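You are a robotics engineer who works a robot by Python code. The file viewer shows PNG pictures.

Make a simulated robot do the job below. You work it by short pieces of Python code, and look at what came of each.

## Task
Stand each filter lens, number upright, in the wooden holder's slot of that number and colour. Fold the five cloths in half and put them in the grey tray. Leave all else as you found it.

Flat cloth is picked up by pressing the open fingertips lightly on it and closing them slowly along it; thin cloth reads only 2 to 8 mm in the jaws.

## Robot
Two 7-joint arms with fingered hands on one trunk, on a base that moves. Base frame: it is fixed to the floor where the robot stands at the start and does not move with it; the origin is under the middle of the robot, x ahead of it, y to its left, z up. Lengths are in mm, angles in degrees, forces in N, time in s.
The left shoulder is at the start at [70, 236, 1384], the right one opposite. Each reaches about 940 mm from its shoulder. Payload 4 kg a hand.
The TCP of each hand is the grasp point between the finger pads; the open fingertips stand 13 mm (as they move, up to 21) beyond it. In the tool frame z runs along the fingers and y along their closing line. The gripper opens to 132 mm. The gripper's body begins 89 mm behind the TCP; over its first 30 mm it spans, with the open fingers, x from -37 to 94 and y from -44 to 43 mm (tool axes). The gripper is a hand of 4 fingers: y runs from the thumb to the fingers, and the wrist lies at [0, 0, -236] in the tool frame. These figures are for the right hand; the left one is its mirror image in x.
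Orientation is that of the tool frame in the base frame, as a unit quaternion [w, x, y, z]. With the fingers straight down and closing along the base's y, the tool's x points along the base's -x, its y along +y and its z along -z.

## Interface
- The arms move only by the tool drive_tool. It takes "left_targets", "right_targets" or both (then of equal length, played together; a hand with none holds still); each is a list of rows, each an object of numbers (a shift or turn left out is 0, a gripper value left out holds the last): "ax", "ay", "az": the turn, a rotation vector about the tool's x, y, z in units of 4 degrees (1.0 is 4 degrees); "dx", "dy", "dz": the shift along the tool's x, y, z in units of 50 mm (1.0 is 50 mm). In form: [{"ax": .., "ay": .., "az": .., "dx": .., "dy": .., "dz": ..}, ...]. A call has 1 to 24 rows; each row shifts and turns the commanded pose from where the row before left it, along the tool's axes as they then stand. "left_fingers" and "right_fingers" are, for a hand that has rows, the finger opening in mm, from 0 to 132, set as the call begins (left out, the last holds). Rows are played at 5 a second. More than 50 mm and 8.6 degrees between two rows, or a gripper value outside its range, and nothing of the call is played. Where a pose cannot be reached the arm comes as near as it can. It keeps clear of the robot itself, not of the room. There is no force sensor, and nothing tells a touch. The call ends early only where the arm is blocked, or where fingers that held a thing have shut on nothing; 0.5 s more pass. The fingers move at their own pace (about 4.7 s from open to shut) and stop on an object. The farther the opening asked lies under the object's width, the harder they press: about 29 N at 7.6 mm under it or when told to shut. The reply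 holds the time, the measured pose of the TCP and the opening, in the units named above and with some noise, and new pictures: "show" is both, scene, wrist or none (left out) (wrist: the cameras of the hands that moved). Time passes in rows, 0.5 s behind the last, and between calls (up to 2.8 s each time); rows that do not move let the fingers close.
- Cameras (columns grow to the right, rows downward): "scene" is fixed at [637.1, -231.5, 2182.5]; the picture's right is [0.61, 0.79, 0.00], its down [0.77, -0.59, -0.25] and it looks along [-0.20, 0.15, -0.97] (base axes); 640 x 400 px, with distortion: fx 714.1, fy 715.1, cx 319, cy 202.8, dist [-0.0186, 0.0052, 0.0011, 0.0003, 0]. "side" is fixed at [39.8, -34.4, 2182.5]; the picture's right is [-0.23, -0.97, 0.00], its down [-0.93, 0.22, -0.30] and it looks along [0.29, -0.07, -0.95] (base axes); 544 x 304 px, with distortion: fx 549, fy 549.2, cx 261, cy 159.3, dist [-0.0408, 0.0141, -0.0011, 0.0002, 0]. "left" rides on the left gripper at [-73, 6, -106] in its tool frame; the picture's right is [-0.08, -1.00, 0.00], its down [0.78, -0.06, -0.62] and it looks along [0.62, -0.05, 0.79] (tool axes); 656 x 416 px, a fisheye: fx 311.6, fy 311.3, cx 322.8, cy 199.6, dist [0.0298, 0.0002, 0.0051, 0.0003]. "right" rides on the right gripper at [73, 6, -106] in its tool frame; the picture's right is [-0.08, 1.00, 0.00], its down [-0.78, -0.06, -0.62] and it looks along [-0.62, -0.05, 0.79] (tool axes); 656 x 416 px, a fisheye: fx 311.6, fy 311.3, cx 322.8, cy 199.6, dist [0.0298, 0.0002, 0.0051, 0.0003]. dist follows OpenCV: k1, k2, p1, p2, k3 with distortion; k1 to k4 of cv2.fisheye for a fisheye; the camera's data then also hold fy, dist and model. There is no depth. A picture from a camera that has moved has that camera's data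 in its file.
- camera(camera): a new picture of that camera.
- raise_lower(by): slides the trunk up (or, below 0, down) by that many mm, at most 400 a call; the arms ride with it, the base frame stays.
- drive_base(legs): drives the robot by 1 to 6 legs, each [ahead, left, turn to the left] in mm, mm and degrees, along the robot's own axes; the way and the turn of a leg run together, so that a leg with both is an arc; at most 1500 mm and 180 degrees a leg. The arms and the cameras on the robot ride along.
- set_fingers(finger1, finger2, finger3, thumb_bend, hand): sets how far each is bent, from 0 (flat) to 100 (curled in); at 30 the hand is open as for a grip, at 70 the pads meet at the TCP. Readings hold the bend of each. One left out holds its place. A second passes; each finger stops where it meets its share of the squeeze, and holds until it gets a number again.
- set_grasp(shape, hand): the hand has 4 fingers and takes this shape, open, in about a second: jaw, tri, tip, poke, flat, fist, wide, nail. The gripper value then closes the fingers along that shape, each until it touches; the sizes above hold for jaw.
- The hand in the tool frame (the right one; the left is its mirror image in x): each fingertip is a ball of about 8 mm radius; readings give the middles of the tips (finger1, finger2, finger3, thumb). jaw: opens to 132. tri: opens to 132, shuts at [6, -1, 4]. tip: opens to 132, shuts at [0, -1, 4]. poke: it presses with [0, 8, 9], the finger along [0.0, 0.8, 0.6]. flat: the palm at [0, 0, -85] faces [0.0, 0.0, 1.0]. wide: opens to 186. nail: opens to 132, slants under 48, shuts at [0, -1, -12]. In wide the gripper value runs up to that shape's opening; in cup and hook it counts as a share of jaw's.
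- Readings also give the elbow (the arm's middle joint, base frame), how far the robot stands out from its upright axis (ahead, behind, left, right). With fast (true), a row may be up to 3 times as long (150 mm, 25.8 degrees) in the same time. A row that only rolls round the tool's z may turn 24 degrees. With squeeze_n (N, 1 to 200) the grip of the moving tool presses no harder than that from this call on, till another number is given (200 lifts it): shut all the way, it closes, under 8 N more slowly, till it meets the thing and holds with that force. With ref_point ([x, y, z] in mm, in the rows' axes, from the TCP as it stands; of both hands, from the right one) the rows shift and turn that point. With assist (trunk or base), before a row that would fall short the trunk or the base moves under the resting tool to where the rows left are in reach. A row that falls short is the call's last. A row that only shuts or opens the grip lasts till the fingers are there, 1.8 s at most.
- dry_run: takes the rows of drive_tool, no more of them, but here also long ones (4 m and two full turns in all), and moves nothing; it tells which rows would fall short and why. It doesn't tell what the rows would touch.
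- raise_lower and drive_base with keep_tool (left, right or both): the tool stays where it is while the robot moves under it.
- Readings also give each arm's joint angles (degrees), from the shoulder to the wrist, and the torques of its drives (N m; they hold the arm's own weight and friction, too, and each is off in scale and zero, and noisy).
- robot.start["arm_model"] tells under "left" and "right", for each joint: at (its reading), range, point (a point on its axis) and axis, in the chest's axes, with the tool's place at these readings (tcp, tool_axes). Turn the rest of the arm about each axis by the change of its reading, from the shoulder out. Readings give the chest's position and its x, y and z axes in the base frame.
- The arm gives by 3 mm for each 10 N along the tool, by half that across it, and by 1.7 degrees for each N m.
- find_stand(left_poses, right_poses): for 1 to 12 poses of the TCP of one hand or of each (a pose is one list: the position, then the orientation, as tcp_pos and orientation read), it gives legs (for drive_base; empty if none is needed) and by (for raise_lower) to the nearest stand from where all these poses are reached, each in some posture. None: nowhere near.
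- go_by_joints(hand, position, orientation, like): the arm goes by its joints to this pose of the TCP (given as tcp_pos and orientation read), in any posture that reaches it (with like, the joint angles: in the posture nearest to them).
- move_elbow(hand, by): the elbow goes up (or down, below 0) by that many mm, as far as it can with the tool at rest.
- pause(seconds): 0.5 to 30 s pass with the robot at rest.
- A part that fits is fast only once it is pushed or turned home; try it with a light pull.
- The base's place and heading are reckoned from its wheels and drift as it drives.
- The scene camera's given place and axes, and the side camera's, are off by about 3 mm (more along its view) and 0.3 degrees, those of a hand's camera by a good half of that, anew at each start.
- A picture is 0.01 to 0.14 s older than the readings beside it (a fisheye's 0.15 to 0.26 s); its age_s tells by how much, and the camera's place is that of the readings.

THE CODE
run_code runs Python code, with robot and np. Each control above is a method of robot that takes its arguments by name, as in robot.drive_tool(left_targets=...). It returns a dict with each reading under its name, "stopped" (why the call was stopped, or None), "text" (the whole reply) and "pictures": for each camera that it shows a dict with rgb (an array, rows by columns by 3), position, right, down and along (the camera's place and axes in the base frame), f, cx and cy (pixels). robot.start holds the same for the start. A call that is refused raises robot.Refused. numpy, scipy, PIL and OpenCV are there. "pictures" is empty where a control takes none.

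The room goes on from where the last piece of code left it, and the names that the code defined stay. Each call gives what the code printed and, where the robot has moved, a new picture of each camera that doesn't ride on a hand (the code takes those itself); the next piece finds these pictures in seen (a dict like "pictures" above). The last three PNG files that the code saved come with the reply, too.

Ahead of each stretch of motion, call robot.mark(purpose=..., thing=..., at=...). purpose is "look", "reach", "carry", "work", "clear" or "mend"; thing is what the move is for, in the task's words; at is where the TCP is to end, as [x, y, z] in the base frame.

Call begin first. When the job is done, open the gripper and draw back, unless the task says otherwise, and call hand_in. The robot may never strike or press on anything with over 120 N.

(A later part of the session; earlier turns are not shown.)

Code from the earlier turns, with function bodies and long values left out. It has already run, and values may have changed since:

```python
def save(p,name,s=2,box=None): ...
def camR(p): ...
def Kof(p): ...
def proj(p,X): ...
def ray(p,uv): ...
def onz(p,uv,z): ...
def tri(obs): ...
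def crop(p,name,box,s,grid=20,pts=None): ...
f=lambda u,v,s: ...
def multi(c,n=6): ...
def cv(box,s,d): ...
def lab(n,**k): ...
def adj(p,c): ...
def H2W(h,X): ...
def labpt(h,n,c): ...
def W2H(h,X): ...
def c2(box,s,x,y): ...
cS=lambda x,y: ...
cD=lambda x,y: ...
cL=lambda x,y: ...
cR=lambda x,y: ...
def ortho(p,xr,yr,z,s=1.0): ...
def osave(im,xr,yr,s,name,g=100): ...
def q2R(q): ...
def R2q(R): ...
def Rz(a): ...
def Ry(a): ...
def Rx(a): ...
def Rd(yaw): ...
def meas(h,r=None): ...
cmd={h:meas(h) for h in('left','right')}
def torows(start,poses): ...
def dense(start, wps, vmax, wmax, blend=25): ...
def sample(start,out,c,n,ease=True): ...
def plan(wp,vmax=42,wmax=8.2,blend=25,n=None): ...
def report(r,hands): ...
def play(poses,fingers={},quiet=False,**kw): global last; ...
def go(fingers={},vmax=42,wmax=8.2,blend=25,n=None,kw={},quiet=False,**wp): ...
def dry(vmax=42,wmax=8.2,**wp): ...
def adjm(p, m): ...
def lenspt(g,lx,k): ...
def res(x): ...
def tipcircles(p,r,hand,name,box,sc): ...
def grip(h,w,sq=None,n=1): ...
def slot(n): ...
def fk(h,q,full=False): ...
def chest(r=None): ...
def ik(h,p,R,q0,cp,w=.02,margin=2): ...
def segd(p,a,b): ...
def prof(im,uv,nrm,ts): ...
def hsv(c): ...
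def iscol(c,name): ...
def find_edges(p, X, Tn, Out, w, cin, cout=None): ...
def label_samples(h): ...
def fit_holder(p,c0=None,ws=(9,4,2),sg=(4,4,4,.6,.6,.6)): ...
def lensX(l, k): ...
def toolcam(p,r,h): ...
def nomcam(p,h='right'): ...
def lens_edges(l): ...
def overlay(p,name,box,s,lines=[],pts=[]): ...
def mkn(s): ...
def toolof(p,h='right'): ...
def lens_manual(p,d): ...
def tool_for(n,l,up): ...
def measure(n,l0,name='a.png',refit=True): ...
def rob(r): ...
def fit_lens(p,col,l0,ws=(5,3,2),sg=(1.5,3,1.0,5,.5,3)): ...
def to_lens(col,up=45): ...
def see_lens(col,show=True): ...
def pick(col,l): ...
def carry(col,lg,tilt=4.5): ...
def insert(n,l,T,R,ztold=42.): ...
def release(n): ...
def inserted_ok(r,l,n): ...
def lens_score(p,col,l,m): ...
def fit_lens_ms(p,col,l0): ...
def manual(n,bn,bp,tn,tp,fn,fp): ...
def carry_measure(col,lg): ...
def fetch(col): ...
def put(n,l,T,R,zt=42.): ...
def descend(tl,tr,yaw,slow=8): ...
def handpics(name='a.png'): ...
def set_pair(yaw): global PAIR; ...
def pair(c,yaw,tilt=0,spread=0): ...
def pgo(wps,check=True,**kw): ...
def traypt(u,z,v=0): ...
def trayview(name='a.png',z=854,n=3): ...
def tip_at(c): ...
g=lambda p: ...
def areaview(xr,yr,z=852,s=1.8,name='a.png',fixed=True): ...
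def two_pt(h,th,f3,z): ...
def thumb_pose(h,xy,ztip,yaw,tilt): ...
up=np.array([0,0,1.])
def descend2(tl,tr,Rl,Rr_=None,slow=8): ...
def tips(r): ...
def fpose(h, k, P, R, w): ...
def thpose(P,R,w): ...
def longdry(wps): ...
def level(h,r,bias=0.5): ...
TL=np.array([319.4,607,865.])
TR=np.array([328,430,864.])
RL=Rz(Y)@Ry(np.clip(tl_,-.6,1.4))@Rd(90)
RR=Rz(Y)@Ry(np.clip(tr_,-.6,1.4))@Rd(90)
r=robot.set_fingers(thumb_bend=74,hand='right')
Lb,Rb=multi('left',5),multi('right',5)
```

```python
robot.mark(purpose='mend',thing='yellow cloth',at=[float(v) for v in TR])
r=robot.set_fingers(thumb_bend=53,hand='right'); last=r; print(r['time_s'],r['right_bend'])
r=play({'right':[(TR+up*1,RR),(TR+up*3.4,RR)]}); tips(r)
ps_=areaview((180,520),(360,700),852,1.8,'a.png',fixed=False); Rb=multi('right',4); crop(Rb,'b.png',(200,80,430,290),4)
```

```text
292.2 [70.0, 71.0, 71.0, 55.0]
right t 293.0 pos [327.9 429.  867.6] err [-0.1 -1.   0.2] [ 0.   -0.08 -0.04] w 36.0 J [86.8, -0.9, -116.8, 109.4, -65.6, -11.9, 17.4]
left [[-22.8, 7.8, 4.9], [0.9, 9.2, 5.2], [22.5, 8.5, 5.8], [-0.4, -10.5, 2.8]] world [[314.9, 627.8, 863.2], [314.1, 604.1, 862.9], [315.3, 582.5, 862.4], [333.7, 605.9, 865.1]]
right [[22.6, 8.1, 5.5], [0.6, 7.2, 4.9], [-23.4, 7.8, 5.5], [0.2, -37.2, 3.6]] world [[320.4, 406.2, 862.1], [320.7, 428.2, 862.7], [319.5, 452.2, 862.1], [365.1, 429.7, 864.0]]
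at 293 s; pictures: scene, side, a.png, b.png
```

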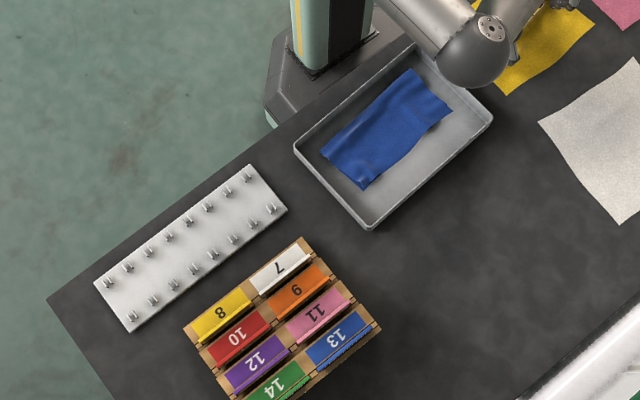

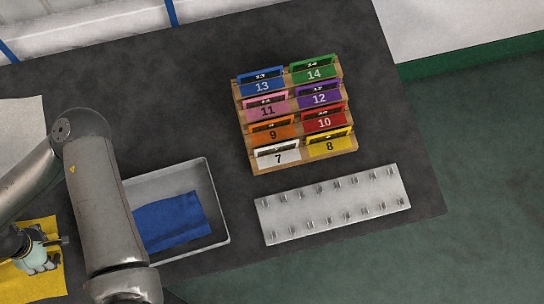

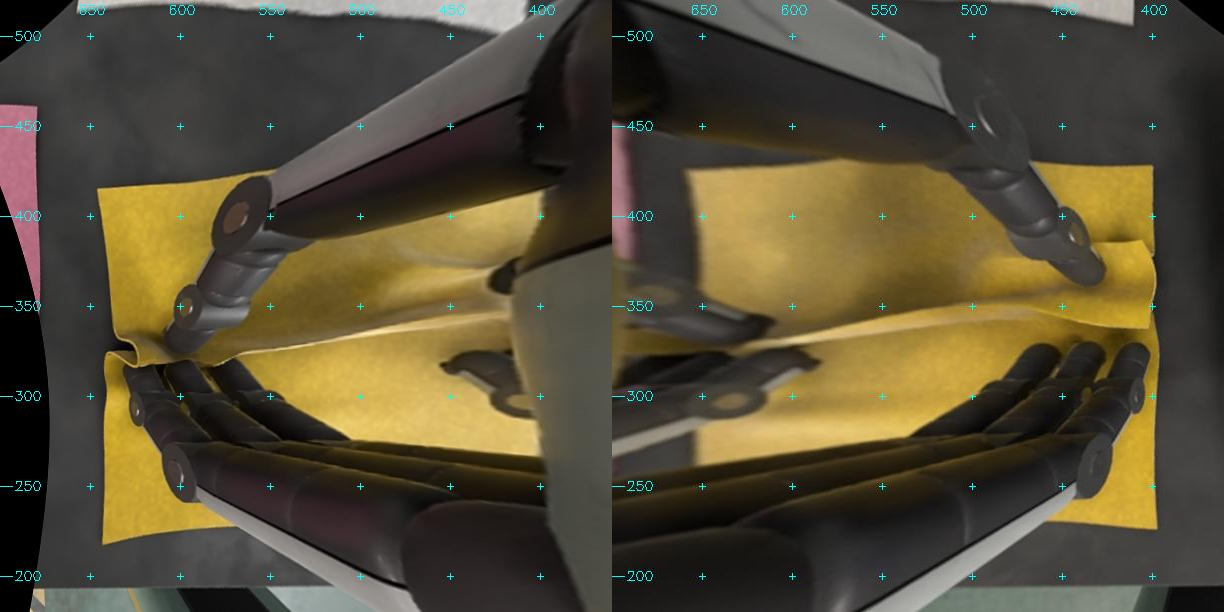

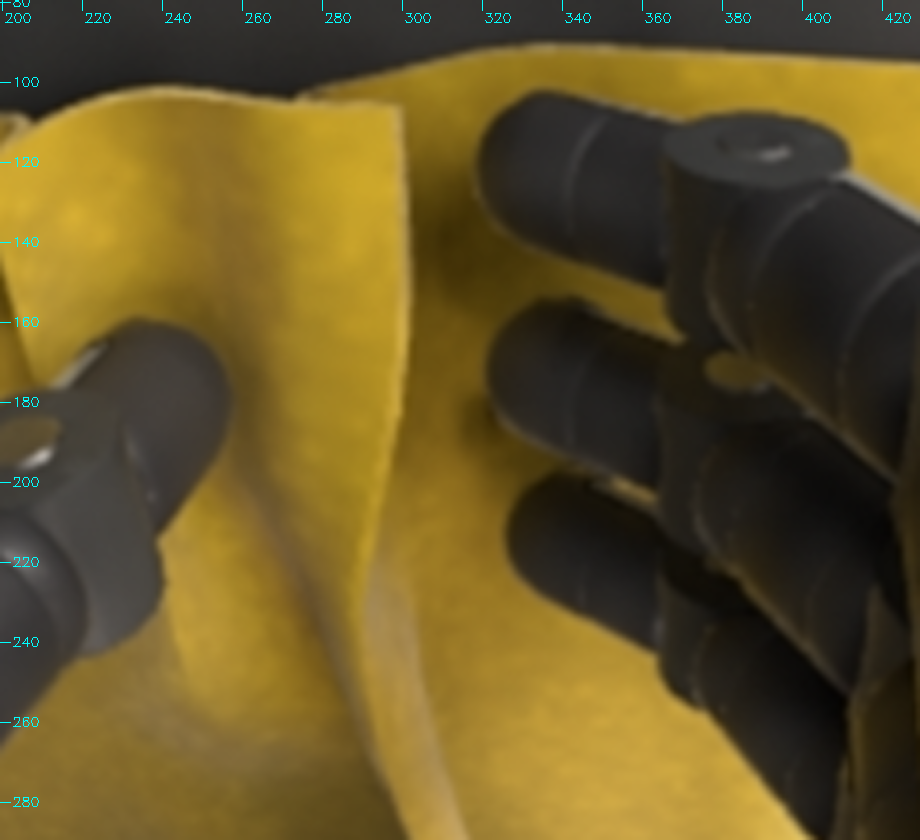

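```python
RRf=Rz(1.5)@Ry(-4)@Rd(90); TR2=np.array([345,430,866.4])
r=go(right=[(TR+up*24,RR),(TR2+up*24,RRf)],vmax=20,blend=8,quiet=True)
r=robot.set_fingers(finger1=54,finger2=54,finger3=54,thumb_bend=61,hand='right'); last=r; print(r['right_bend'],r['right_fingertips'])
r=play({'right':[(TR2+up*z,RRf) for z in(17,9,4,1.2,0)]},squeeze_n=200); tips(r)
ps_=areaview((180,520),(360,700),852,1.8,'a.png',fixed=False); Rb=multi('right',4); crop(Rb,'b.png',(200,80,430,290),4)
```

```text
[55.0, 55.0, 55.0, 61.0] [[23.1, 33.6, 5.3], [-0.1, 34.0, 5.1], [-23.3, 32.4, 5.3], [0.1, -25.7, 4.4]]
right t 297.1 pos [344.1 429.8 868.3] err [-0.9 -0.2  1.9] [0.02 0.19 0.04] w 48.6 J [87.5, -1.8, -118.1, 109.0, -65.2, -15.0, 17.8]
left [[-23.3, 7.0, 4.6], [0.9, 9.2, 5.2], [22.5, 8.5, 5.8], [-0.4, -10.5, 2.8]] world [[315.2, 628.3, 863.4], [313.7, 604.1, 862.9], [314.9, 582.5, 862.4], [333.3, 605.9, 865.1]]
right [[22.9, 34.3, 4.7], [-0.5, 34.3, 5.2], [-22.9, 33.7, 5.1], [0.1, -25.7, 4.4]] world [[310.8, 406.0, 861.3], [310.2, 429.4, 860.8], [310.2, 451.8, 861.0], [370.0, 430.4, 865.6]]
at 297 s; pictures: scene, side, a.png, b.png
```

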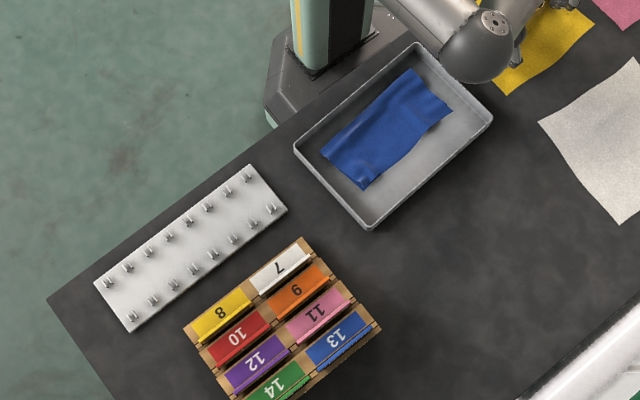

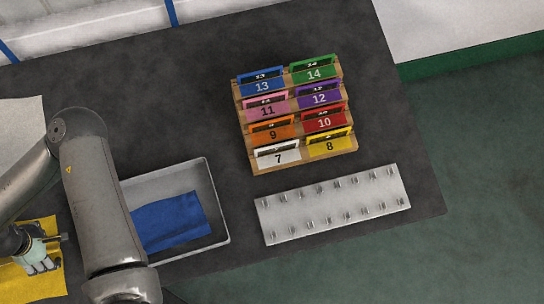

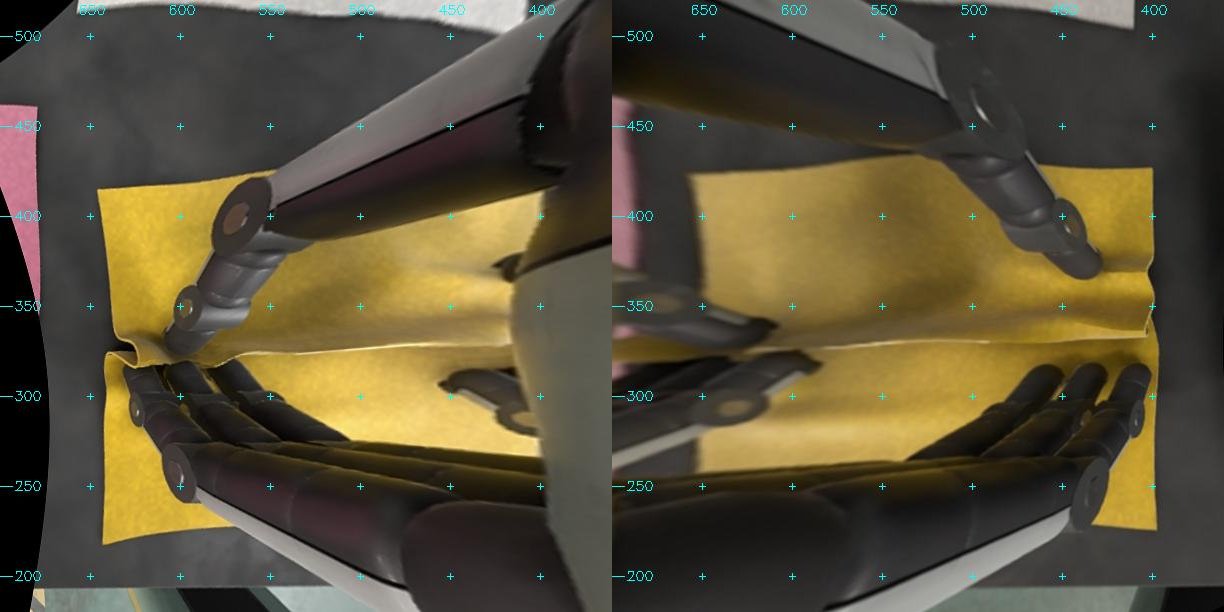

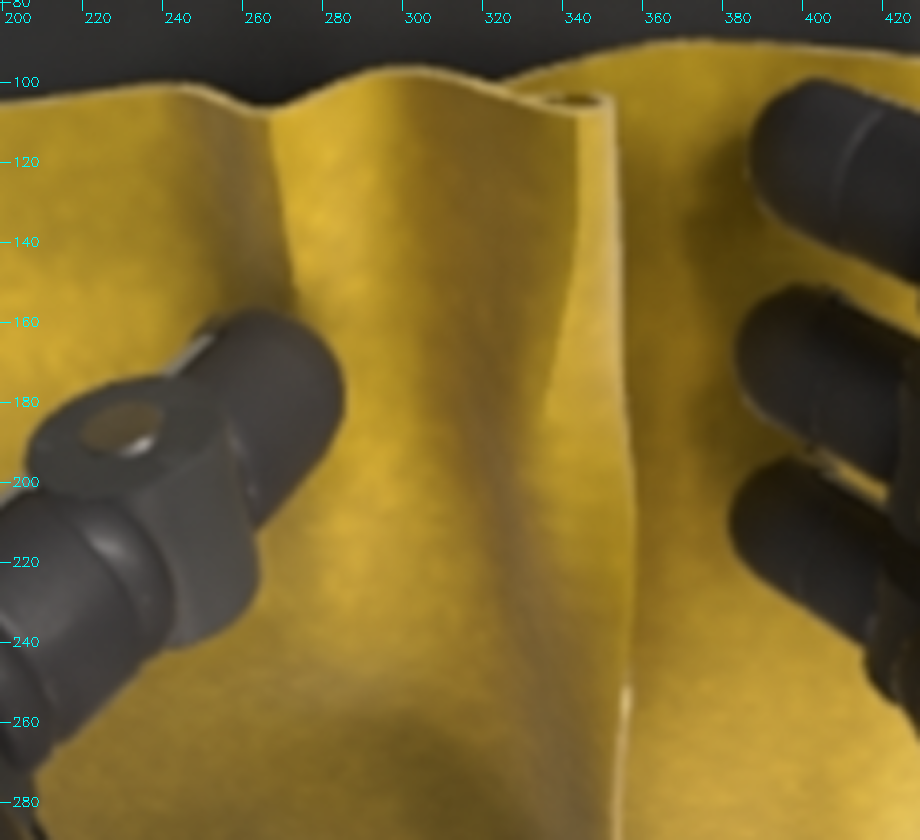

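```python
TR3=TR2+[-6,0,0.2]
r=play({'right':[(TR2+up*4,RRf),(TR3+up*4.5,RRf),(TR3+up*1.5,RRf),(TR3,RRf)]})
robot.mark(purpose='work',thing='yellow cloth',at=[float(v) for v in TR3])
r=robot.set_fingers(finger1=70,finger2=70,finger3=70,hand='right'); last=r; print(r['right_bend']); tips(r); report(r,['right'])
ps_=areaview((180,520),(360,700),852,1.8,'a.png',fixed=False); Rb=multi('right',4); crop(Rb,'b.png',(200,80,430,290),4)
```

```text
right t 298.1 pos [338.6 430.2 868.4] err [-0.4  0.2  1.8] [0.03 0.03 0.04] w 49.0 J [87.3, -2.2, -118.0, 109.7, -65.7, -15.6, 18.9]
[69.0, 57.0, 69.0, 61.0]
left [[-23.3, 7.0, 4.6], [0.9, 9.2, 5.2], [22.5, 8.5, 5.8], [-0.4, -10.5, 2.8]] world [[314.7, 628.3, 863.3], [313.1, 604.1, 862.7], [314.3, 582.5, 862.1], [332.7, 605.9, 864.9]]
right [[22.8, 10.3, 6.1], [0.1, 27.9, 8.4], [-22.7, 9.1, 4.9], [0.1, -25.7, 4.4]] world [[324.6, 407.1, 863.9], [306.5, 429.3, 860.7], [324.4, 452.6, 865.1], [359.8, 430.9, 867.5]]
right t 299.3 pos [333.9 430.2 870.5] err [-5.1  0.2  3.9] [0.01 1.   0.28] w 26.6 J [87.4, -1.9, -117.6, 109.7, -65.6, -14.5, 18.4]
at 299 s; pictures: scene, side, a.png, b.png
```

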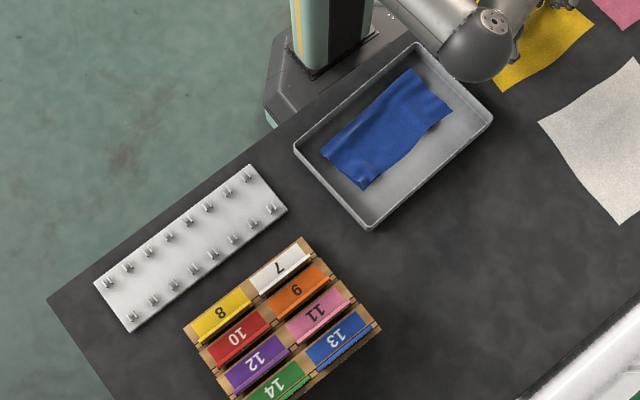

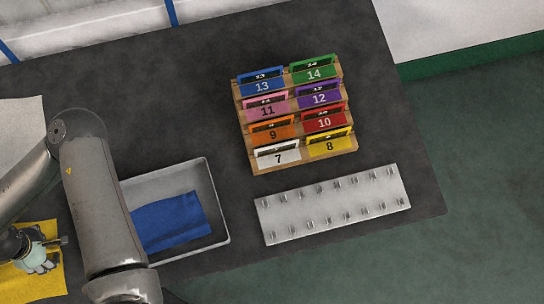

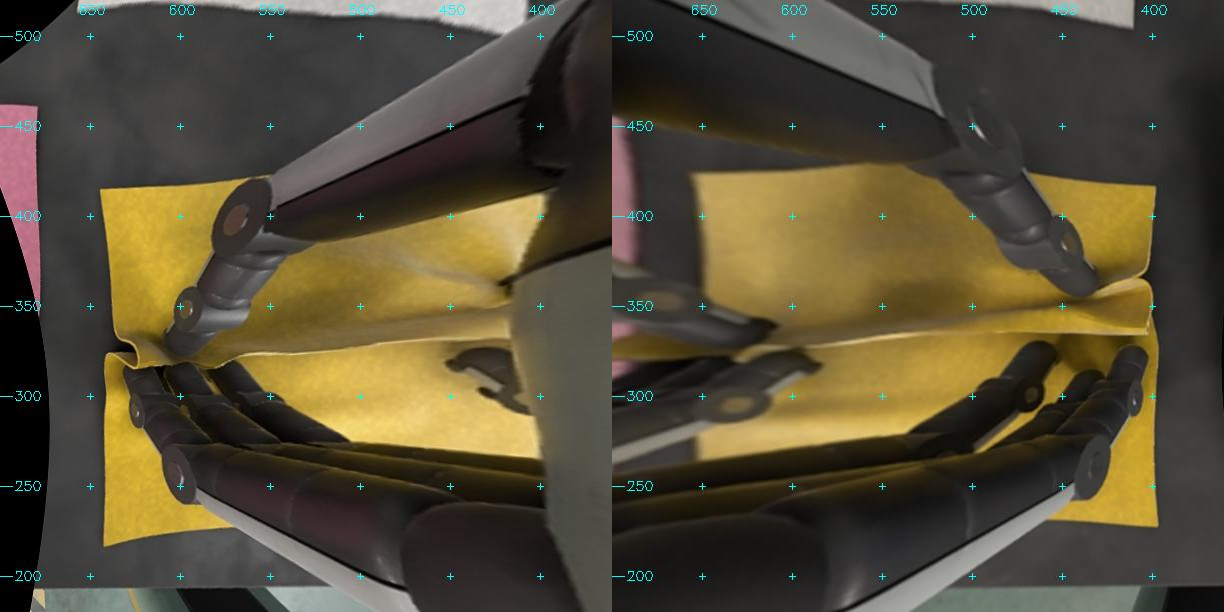

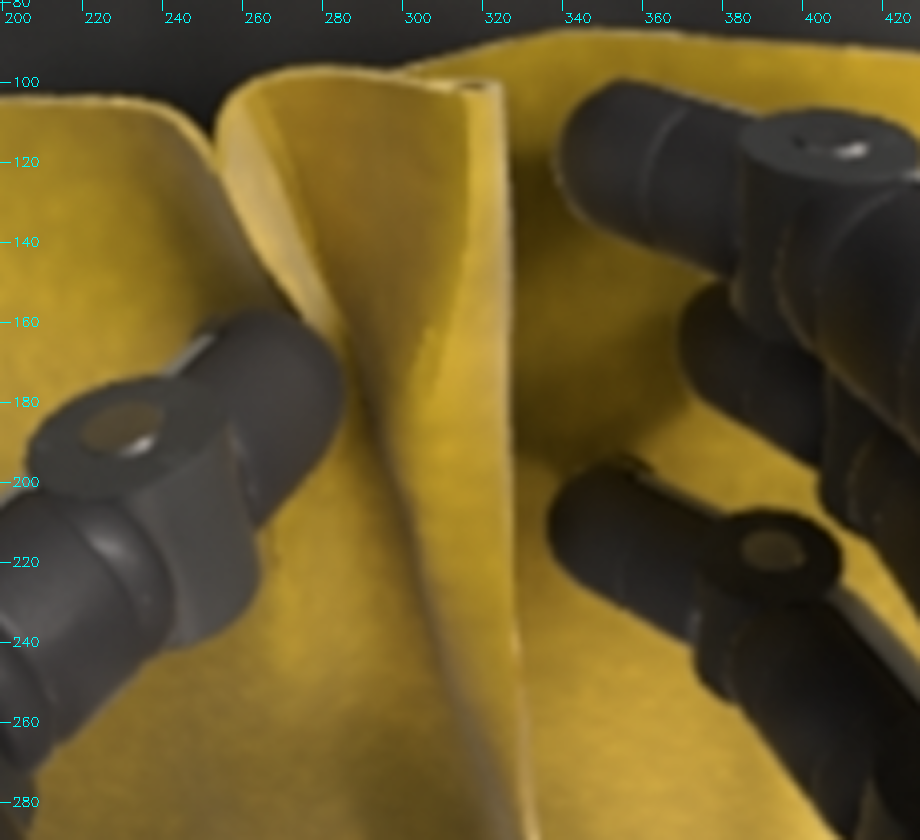

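```python
robot.mark(purpose='mend',thing='yellow cloth',at=[410,450,880])
r=play({'right':[(TR3+up*z,RRf) for z in(8,20,30)]},quiet=True)
r=robot.set_fingers(finger1=70,finger2=70,finger3=70,thumb_bend=47,hand='right'); last=r; print(r['right_bend'],r['right_fingertips'])
ps_=areaview((180,520),(360,700),852,1.8,'a.png',fixed=False); Rb=multi('right',4); crop(Rb,'b.png',(180,40,450,290),4)
```

```text
[70.0, 70.0, 70.0, 48.0] [[22.3, 7.7, 5.2], [-1.0, 7.8, 6.2], [-22.7, 9.1, 4.9], [0.3, -46.4, 3.0]]
at 301 s; pictures: scene, side, a.png, b.png
```

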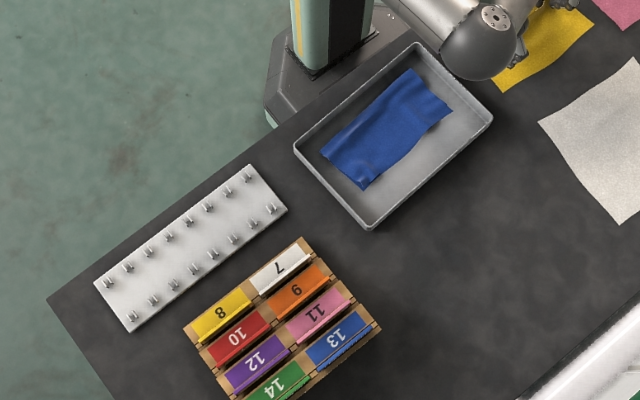

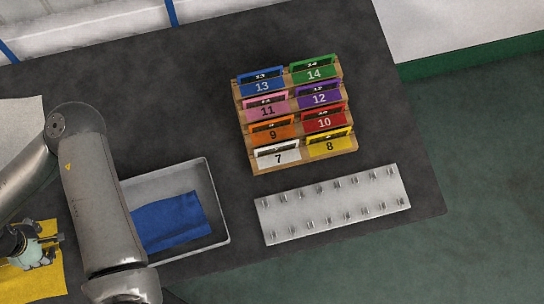

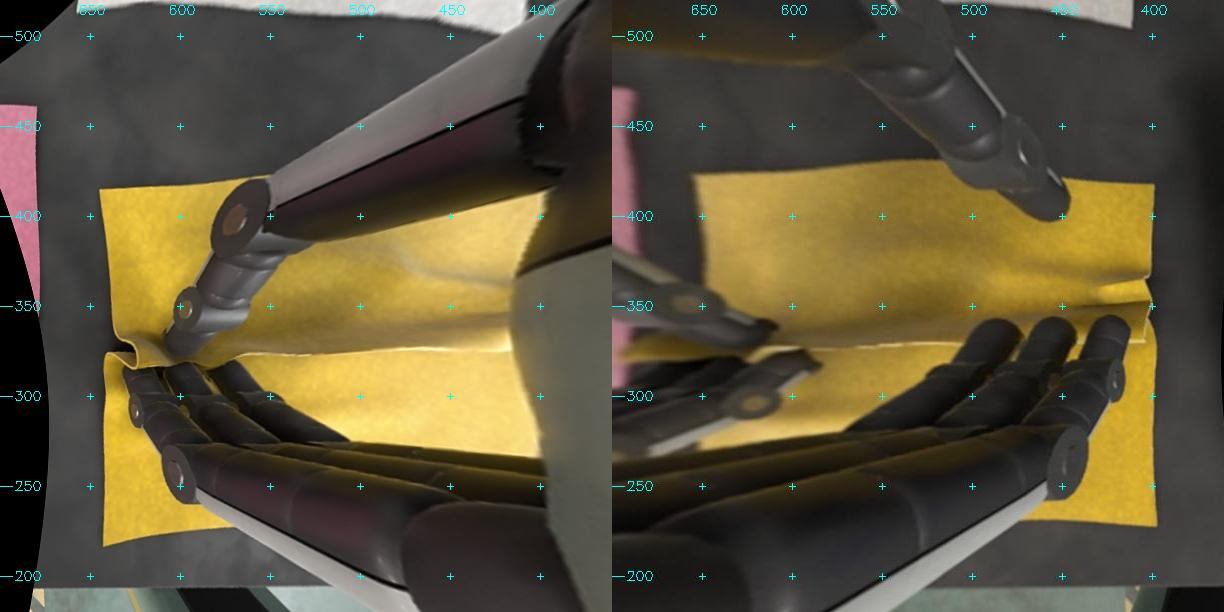

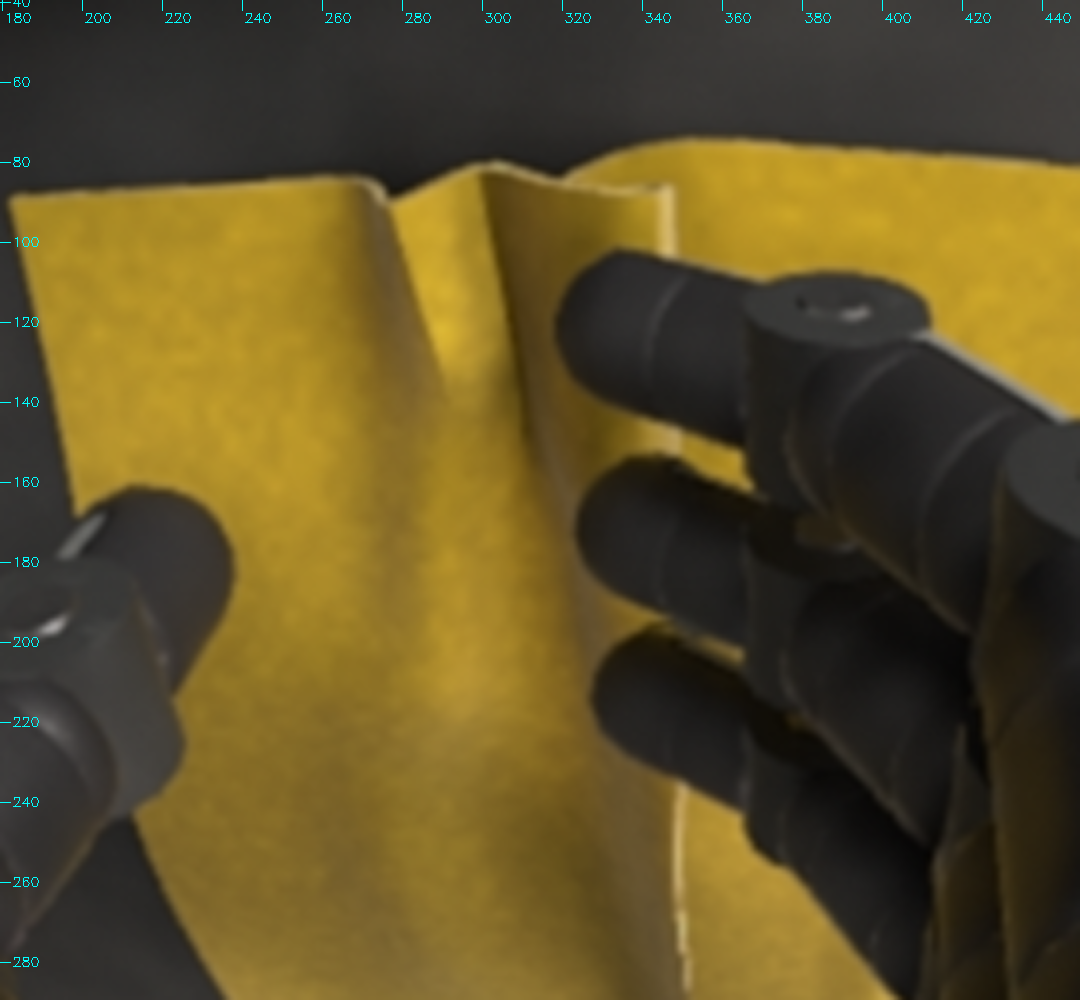

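```python
RRg=Rz(2)@Ry(-6)@Rd(90)
def f2pose(P,R): return np.array(P,float)-R@np.array([0,8,5.5]),R
F0=np.array([313,433,858.8]); F1=np.array([335,433.5,858.8])
robot.mark(purpose='work',thing='yellow cloth',at=[float(v) for v in f2pose(F1,RRg)[0]])
ps=plan({'right':[f2pose(F0+[-3,0,30],RRg),f2pose(F0+up*7,RRg)]},vmax=16,blend=8)
ps['right']+=[f2pose(F0+up*z,RRg) for z in(2.5,0)]+[f2pose(F0+(F1-F0)*s,RRg) for s in(.12,.35,.62,.87,1)]
r=play(ps); tips(r)
ps_=areaview((180,520),(360,700),852,1.8,'a.png',fixed=False); Rb=multi('right',4); crop(Rb,'b.png',(200,80,430,290),4)
```

```text
right t 303.8 pos [337.  434.4 869. ] err [-5.38  0.64  3.89] [0.27 0.9  0.21] w 45.0 J [86.9, -2.7, -117.7, 109.8, -66.2, -16.9, 19.0]
left [[-22.7, 7.9, 4.8], [0.9, 9.2, 5.2], [22.5, 8.5, 5.8], [-0.4, -10.5, 2.8]] world [[313.9, 627.8, 863.1], [313.2, 604.2, 862.7], [314.4, 582.6, 862.2], [332.8, 606.0, 864.9]]
right [[22.3, 7.7, 5.2], [0.2, 15.8, 7.7], [-23.2, 7.8, 5.5], [0.3, -46.4, 3.0]] world [[330.7, 411.9, 863.0], [322.0, 433.7, 859.9], [328.8, 457.3, 863.0], [383.5, 435.9, 870.1]]
at 304 s; pictures: scene, side, a.png, b.png
```

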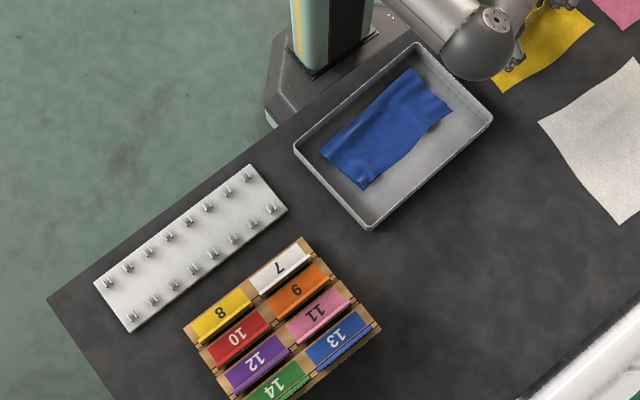

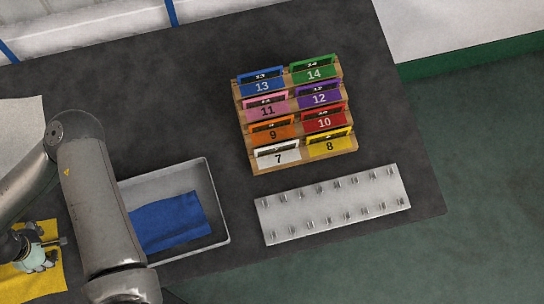

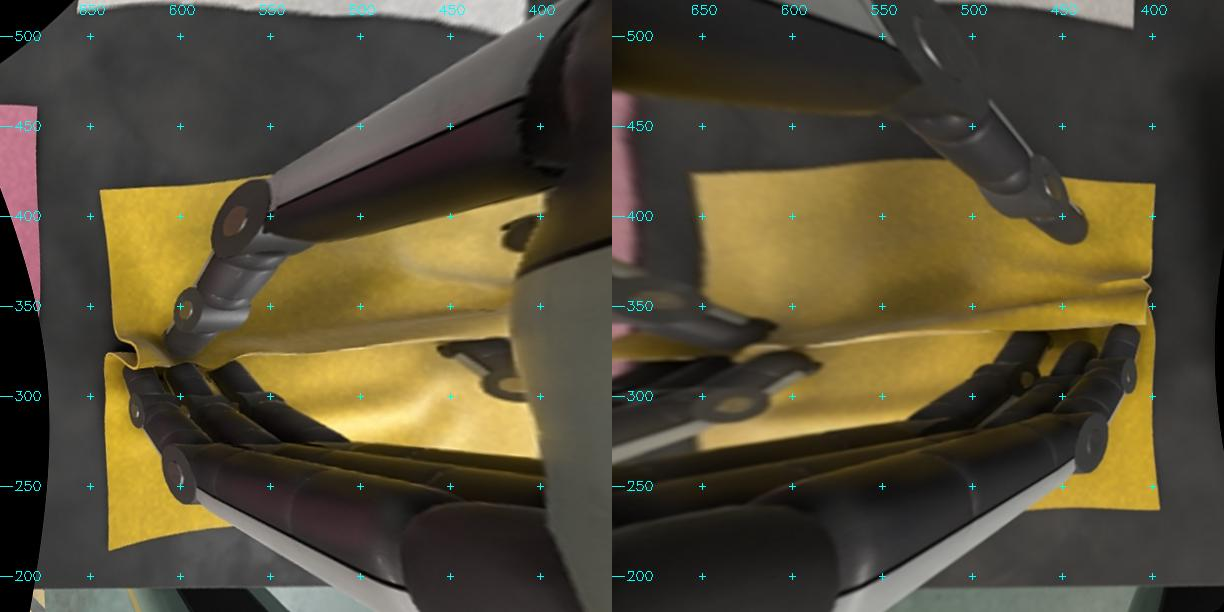

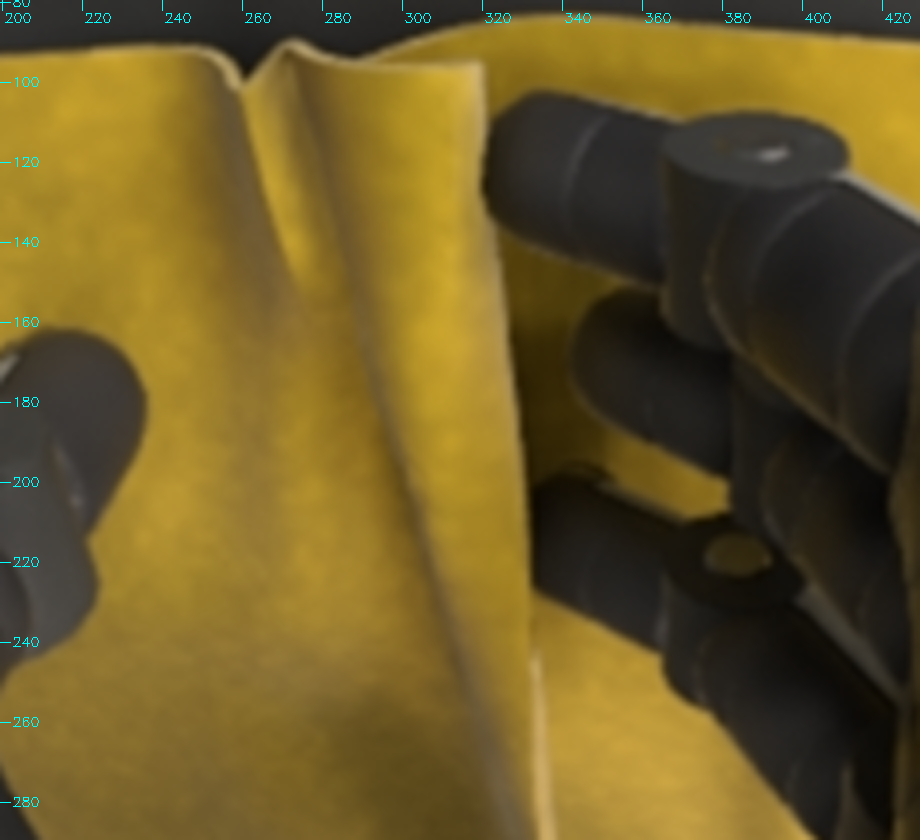

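```python
RRh=Rz(4)@Ry(22)@Rd(90)
def tpose(P,R,y=-46.4): return np.array(P,float)-R@np.array([0,y,3.0]),R
T0=np.array([400,430,858.8]); T1=np.array([463,453,858.8])
robot.mark(purpose='mend',thing='yellow cloth',at=[float(v) for v in tpose(T1,RRh)[0]])
ps=plan({'right':[f2pose(F1+[-8,0,5],RRg),f2pose(F1+[-18,0,12],RRg),f2pose(F1+[-16,0,36],RRg),tpose(T0+up*22,RRh),tpose(T0+up*8,RRh)]},vmax=18,blend=6)
ps['right']+=[tpose(T0+up*z,RRh) for z in(3,0,0)]
ps['right']+=[tpose(T0+(T1-T0)*[s,s**1.5,0],RRh) for s in(.06,.18,.33,.5,.67,.82,.94,1)]
print(len(ps['right']))
for p,R in ps['right']: print(np.round(p+R@[0,8,5]),np.round(p+R@[0,-46,3]))
```

```text
19
[329. 433. 863.] [383. 435. 871.]
[318. 433. 872.] [372. 435. 880.]
[318. 433. 890.] [372. 435. 897.]
[326. 432. 896.] [380. 434. 897.]
[335. 430. 897.] [388. 433. 891.]
[343. 428. 899.] [395. 431. 885.]
[349. 426. 892.] [400. 430. 874.]
[349. 426. 885.] [400. 430. 867.]
[349. 426. 880.] [400. 430. 862.]
[349. 426. 877.] [400. 430. 859.]
[349. 426. 877.] [400. 430. 859.]
[353. 427. 877.] [403. 430. 859.]
[360. 428. 877.] [411. 432. 859.]
[370. 431. 877.] [420. 434. 859.]
[380. 435. 877.] [431. 438. 859.]
[391. 439. 877.] [442. 443. 859.]
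[401. 444. 877.] [451. 447. 859.]
[408. 447. 877.] [459. 451. 859.]
[412. 449. 877.] [463. 453. 859.]
at 304 s; pictures: none, as the robot has not moved
```

```python
r=play(ps); tips(r)
ps_=areaview((180,520),(360,700),852,1.8,'a.png',fixed=False); Lb,Rb=handpics('b.png')
```

```text
right t 307.9 pos [419.2 449.6 880.6] err [-2.   -0.48  1.64] [-0.11  0.19 -0.27] w 37.4 J [86.5, -7.5, -118.3, 69.2, -68.8, 27.4, -16.2]
left [[-22.7, 7.9, 4.8], [0.9, 9.2, 5.2], [22.5, 8.5, 5.8], [-0.4, -10.5, 2.8]] world [[314.1, 627.8, 863.1], [313.4, 604.2, 862.7], [314.6, 582.6, 862.2], [333.0, 606.0, 864.9]]
right [[22.3, 7.7, 5.2], [-0.4, 8.4, 5.4], [-23.2, 7.8, 5.5], [-0.8, -39.4, 2.7]] world [[411.6, 426.8, 878.7], [409.4, 449.4, 878.8], [408.4, 472.1, 878.4], [454.5, 452.7, 863.2]]
at 308 s; pictures: scene, side, a.png, b.png
```

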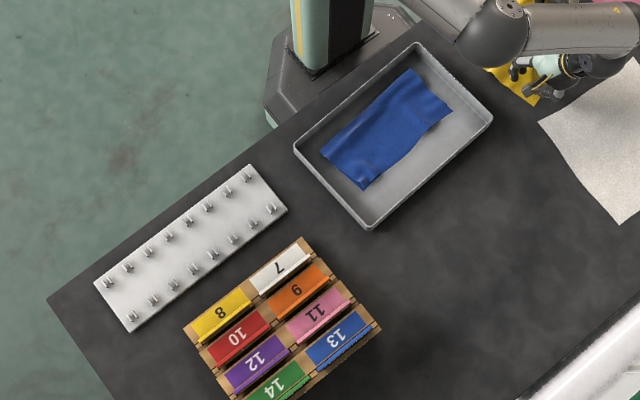

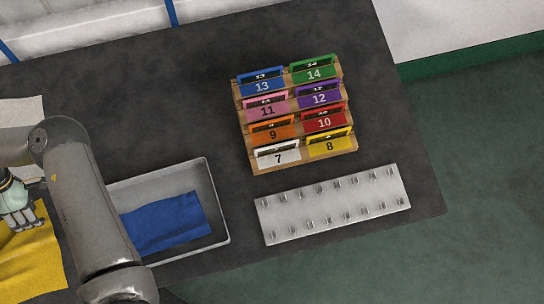

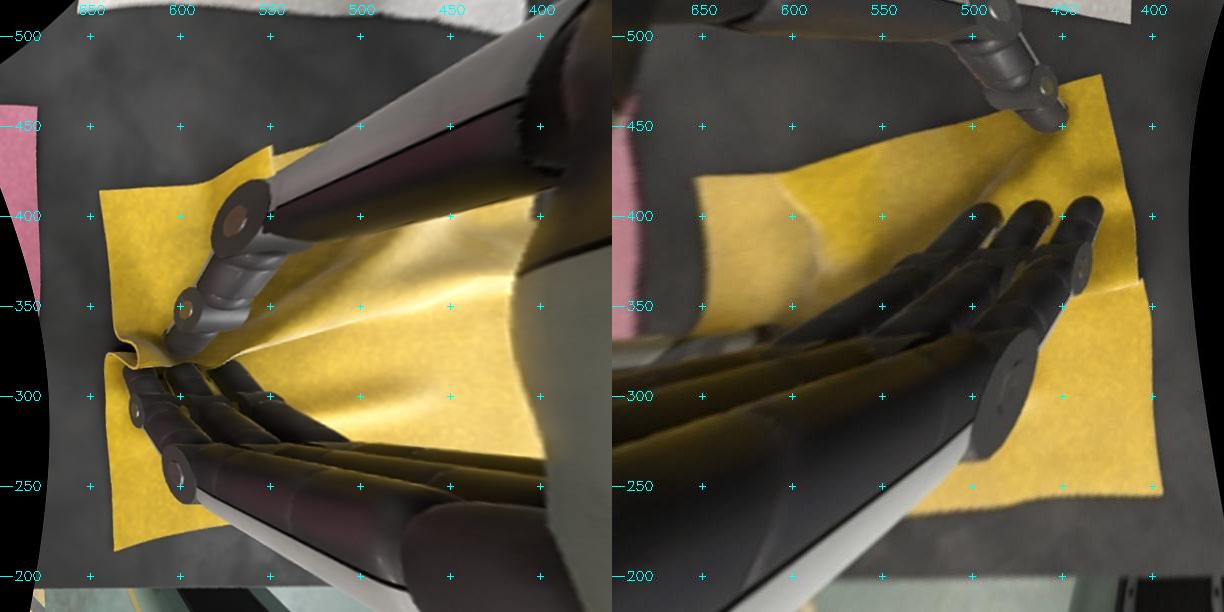

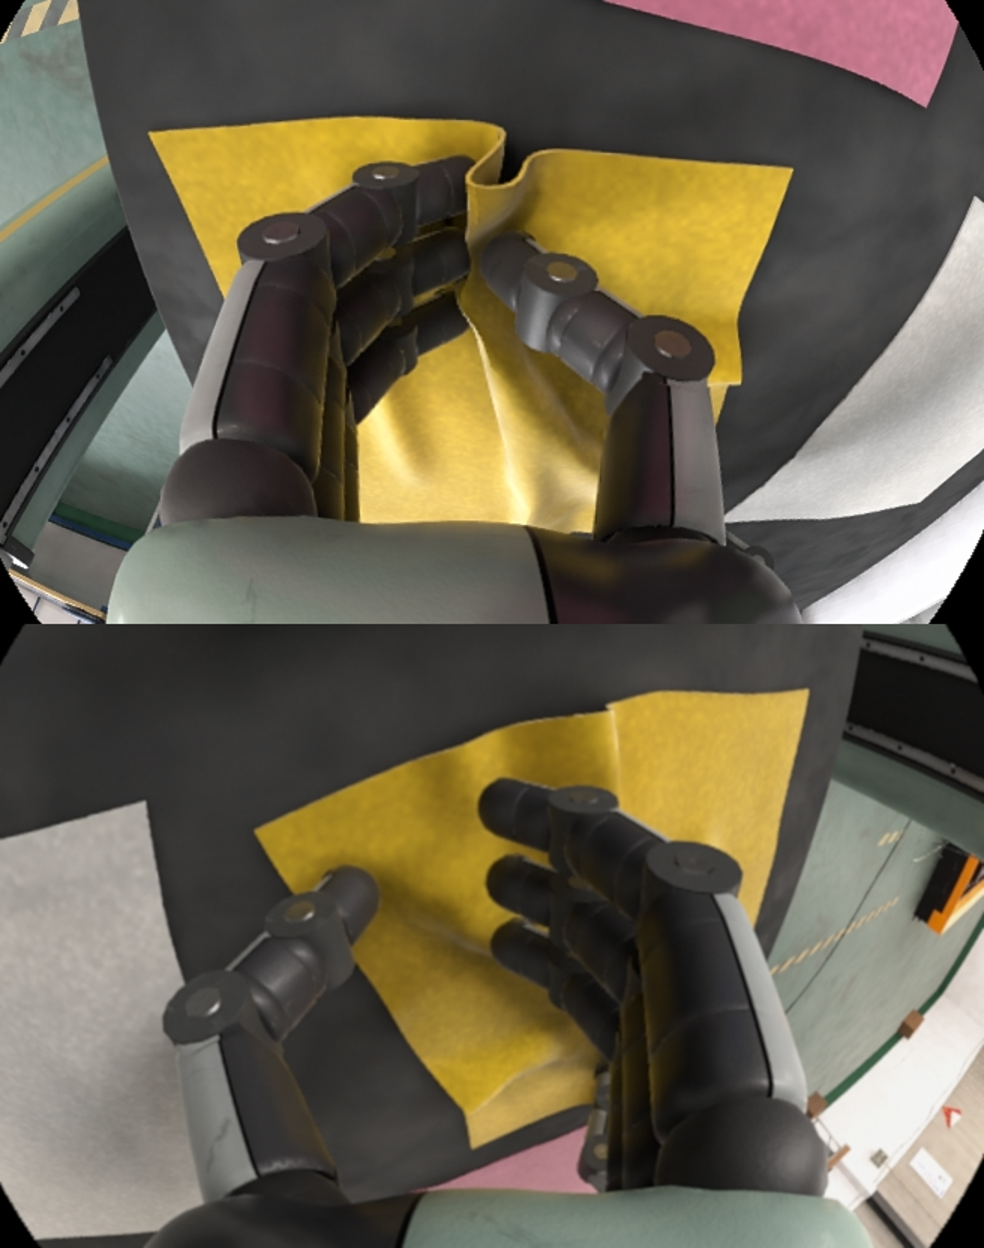

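```python
robot.mark(purpose='mend',thing='yellow cloth',at=[343,440,863])
RR=Rz(8)@Ry(1.0)@Rd(90); TR=np.array([343,440,862.3])
p0,R0_=cmd['right']
r=go(right=[(p0+up*24,R0_),(TR+up*36,RR)],vmax=26,blend=10,quiet=True)
r=robot.set_fingers(finger1=70,finger2=70,finger3=70,thumb_bend=55,hand='right'); last=r; tips(r)
ps_=areaview((180,520),(360,700),852,1.8,'a.png',fixed=False); Lb,Rb=handpics('b.png')
```

```text
left [[-22.7, 7.9, 4.8], [0.9, 9.2, 5.2], [22.5, 8.5, 5.8], [-0.4, -10.5, 2.8]] world [[314.2, 627.8, 863.1], [313.4, 604.2, 862.7], [314.7, 582.6, 862.2], [333.1, 606.0, 864.8]]
right [[22.3, 7.7, 5.2], [-0.4, 8.4, 5.4], [-23.2, 7.8, 5.5], [0.8, -35.4, 4.1]] world [[337.5, 416.7, 892.9], [333.7, 439.1, 892.9], [331.2, 461.7, 892.9], [377.3, 443.9, 893.3]]
at 310 s; pictures: scene, side, a.png, b.png
```

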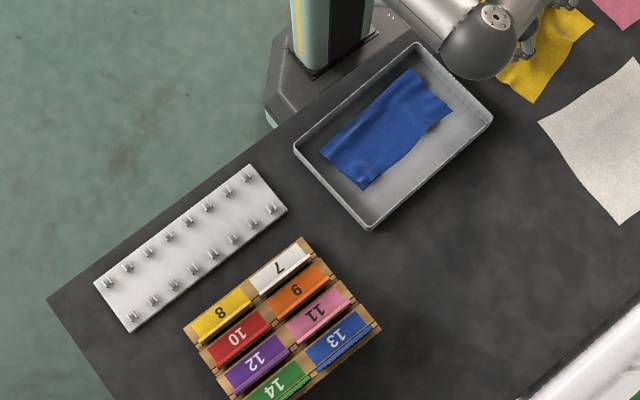

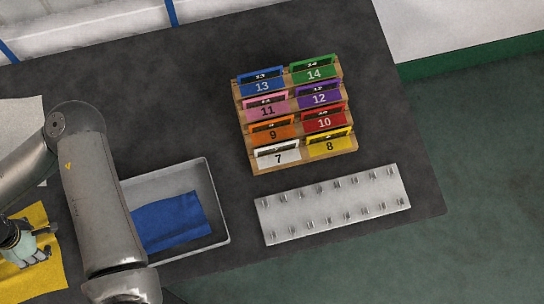

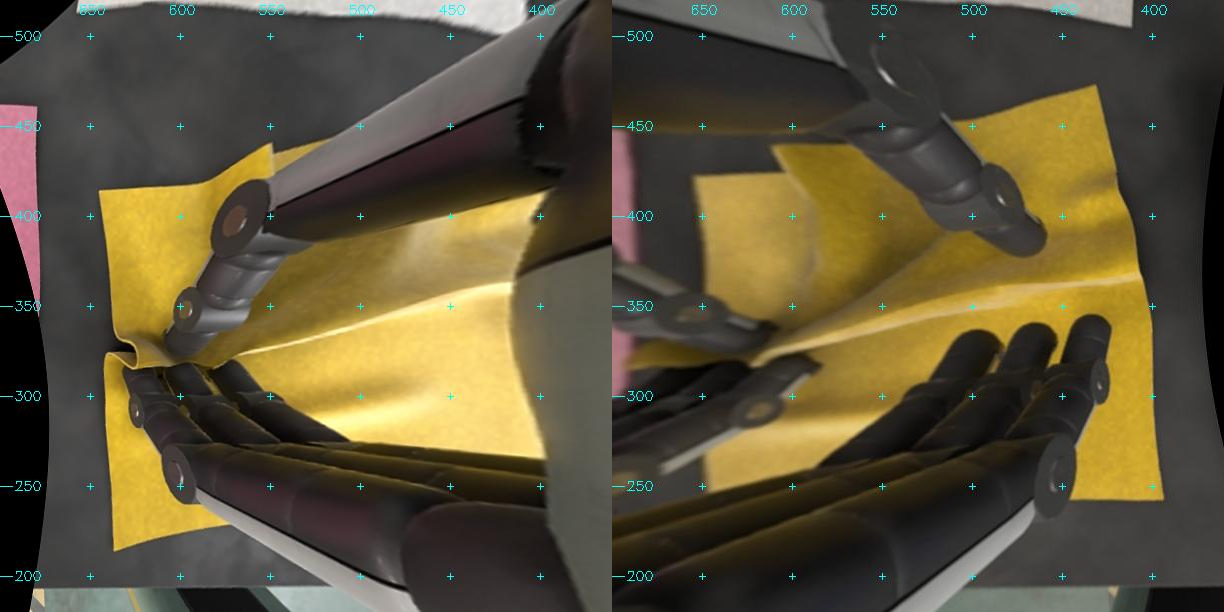

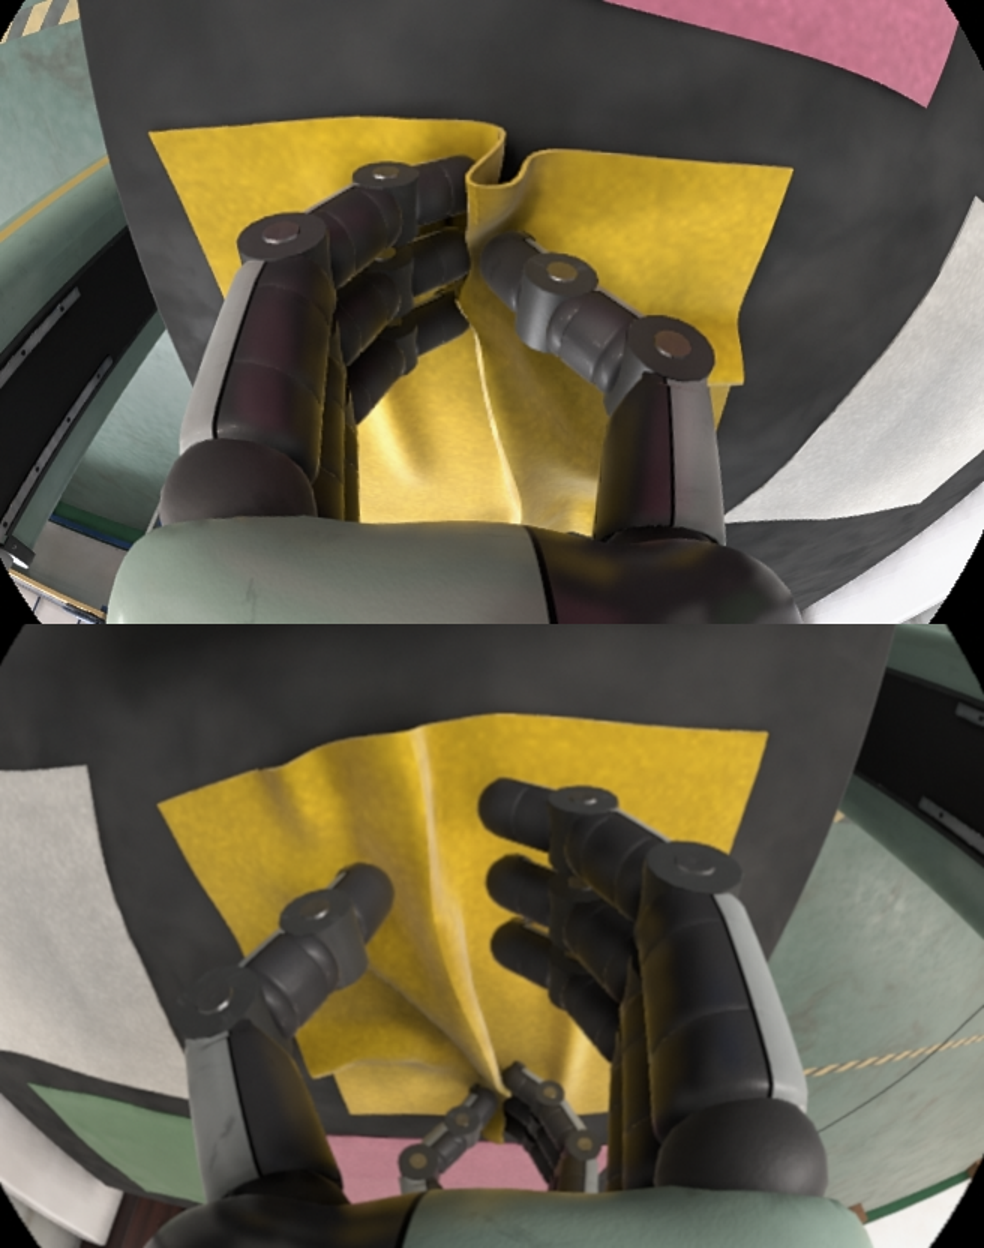

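```python
TR=np.array([348,440.5,862.0]); RR=Rz(8)@Ry(0.3)@Rd(90)
r=play({'right':[(TR+up*z,RR) for z in(29,19,10,4.5,1.5,0)]}); tips(r)
robot.mark(purpose='work',thing='yellow cloth',at=[float(v) for v in TR])
r=robot.set_fingers(thumb_bend=74,hand='right'); last=r; tips(r); report(r,['right'])
ps_=areaview((180,520),(360,700),852,1.8,'a.png',fixed=False); Rb=multi('right',4); crop(Rb,'b.png',(200,80,430,290),4)
```

```text
right t 311.8 pos [347.3 440.4 865.8] err [-0.7 -0.1  3.8] [ 0.28 -0.2  -0.3 ] w 33.1 J [87.0, -2.2, -117.6, 104.3, -63.8, -9.5, 7.5]
left [[-22.7, 7.9, 4.8], [0.9, 9.2, 5.2], [22.5, 8.5, 5.8], [-0.4, -10.5, 2.8]] world [[314.0, 627.7, 863.1], [313.3, 604.1, 862.7], [314.5, 582.5, 862.2], [332.9, 605.9, 864.9]]
right [[22.3, 7.7, 5.2], [-0.6, 8.3, 5.1], [-23.2, 7.8, 5.5], [-0.6, -34.3, 3.0]] world [[342.6, 417.3, 860.5], [339.0, 439.9, 860.7], [336.5, 462.4, 860.4], [381.2, 445.6, 862.8]]
left [[-22.7, 7.9, 4.8], [0.9, 9.2, 5.2], [22.5, 8.5, 5.8], [-0.4, -10.5, 2.8]] world [[314.1, 627.8, 863.0], [313.3, 604.2, 862.6], [314.6, 582.6, 862.1], [333.0, 606.0, 864.7]]
right [[23.1, 7.1, 5.4], [0.1, 9.7, 5.0], [-23.2, 7.8, 5.5], [-0.2, -8.6, 1.8]] world [[344.0, 416.7, 860.1], [338.3, 439.1, 860.5], [337.0, 462.4, 860.1], [356.4, 441.9, 863.7]]
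right t 312.8 pos [347.9 440.5 865.5] err [-0.1  0.   3.5] [ 0.11 -0.05 -0.13] w 13.3 J [87.0, -2.2, -117.6, 104.2, -63.8, -9.4, 7.5]
at 313 s; pictures: scene, side, a.png, b.png
```

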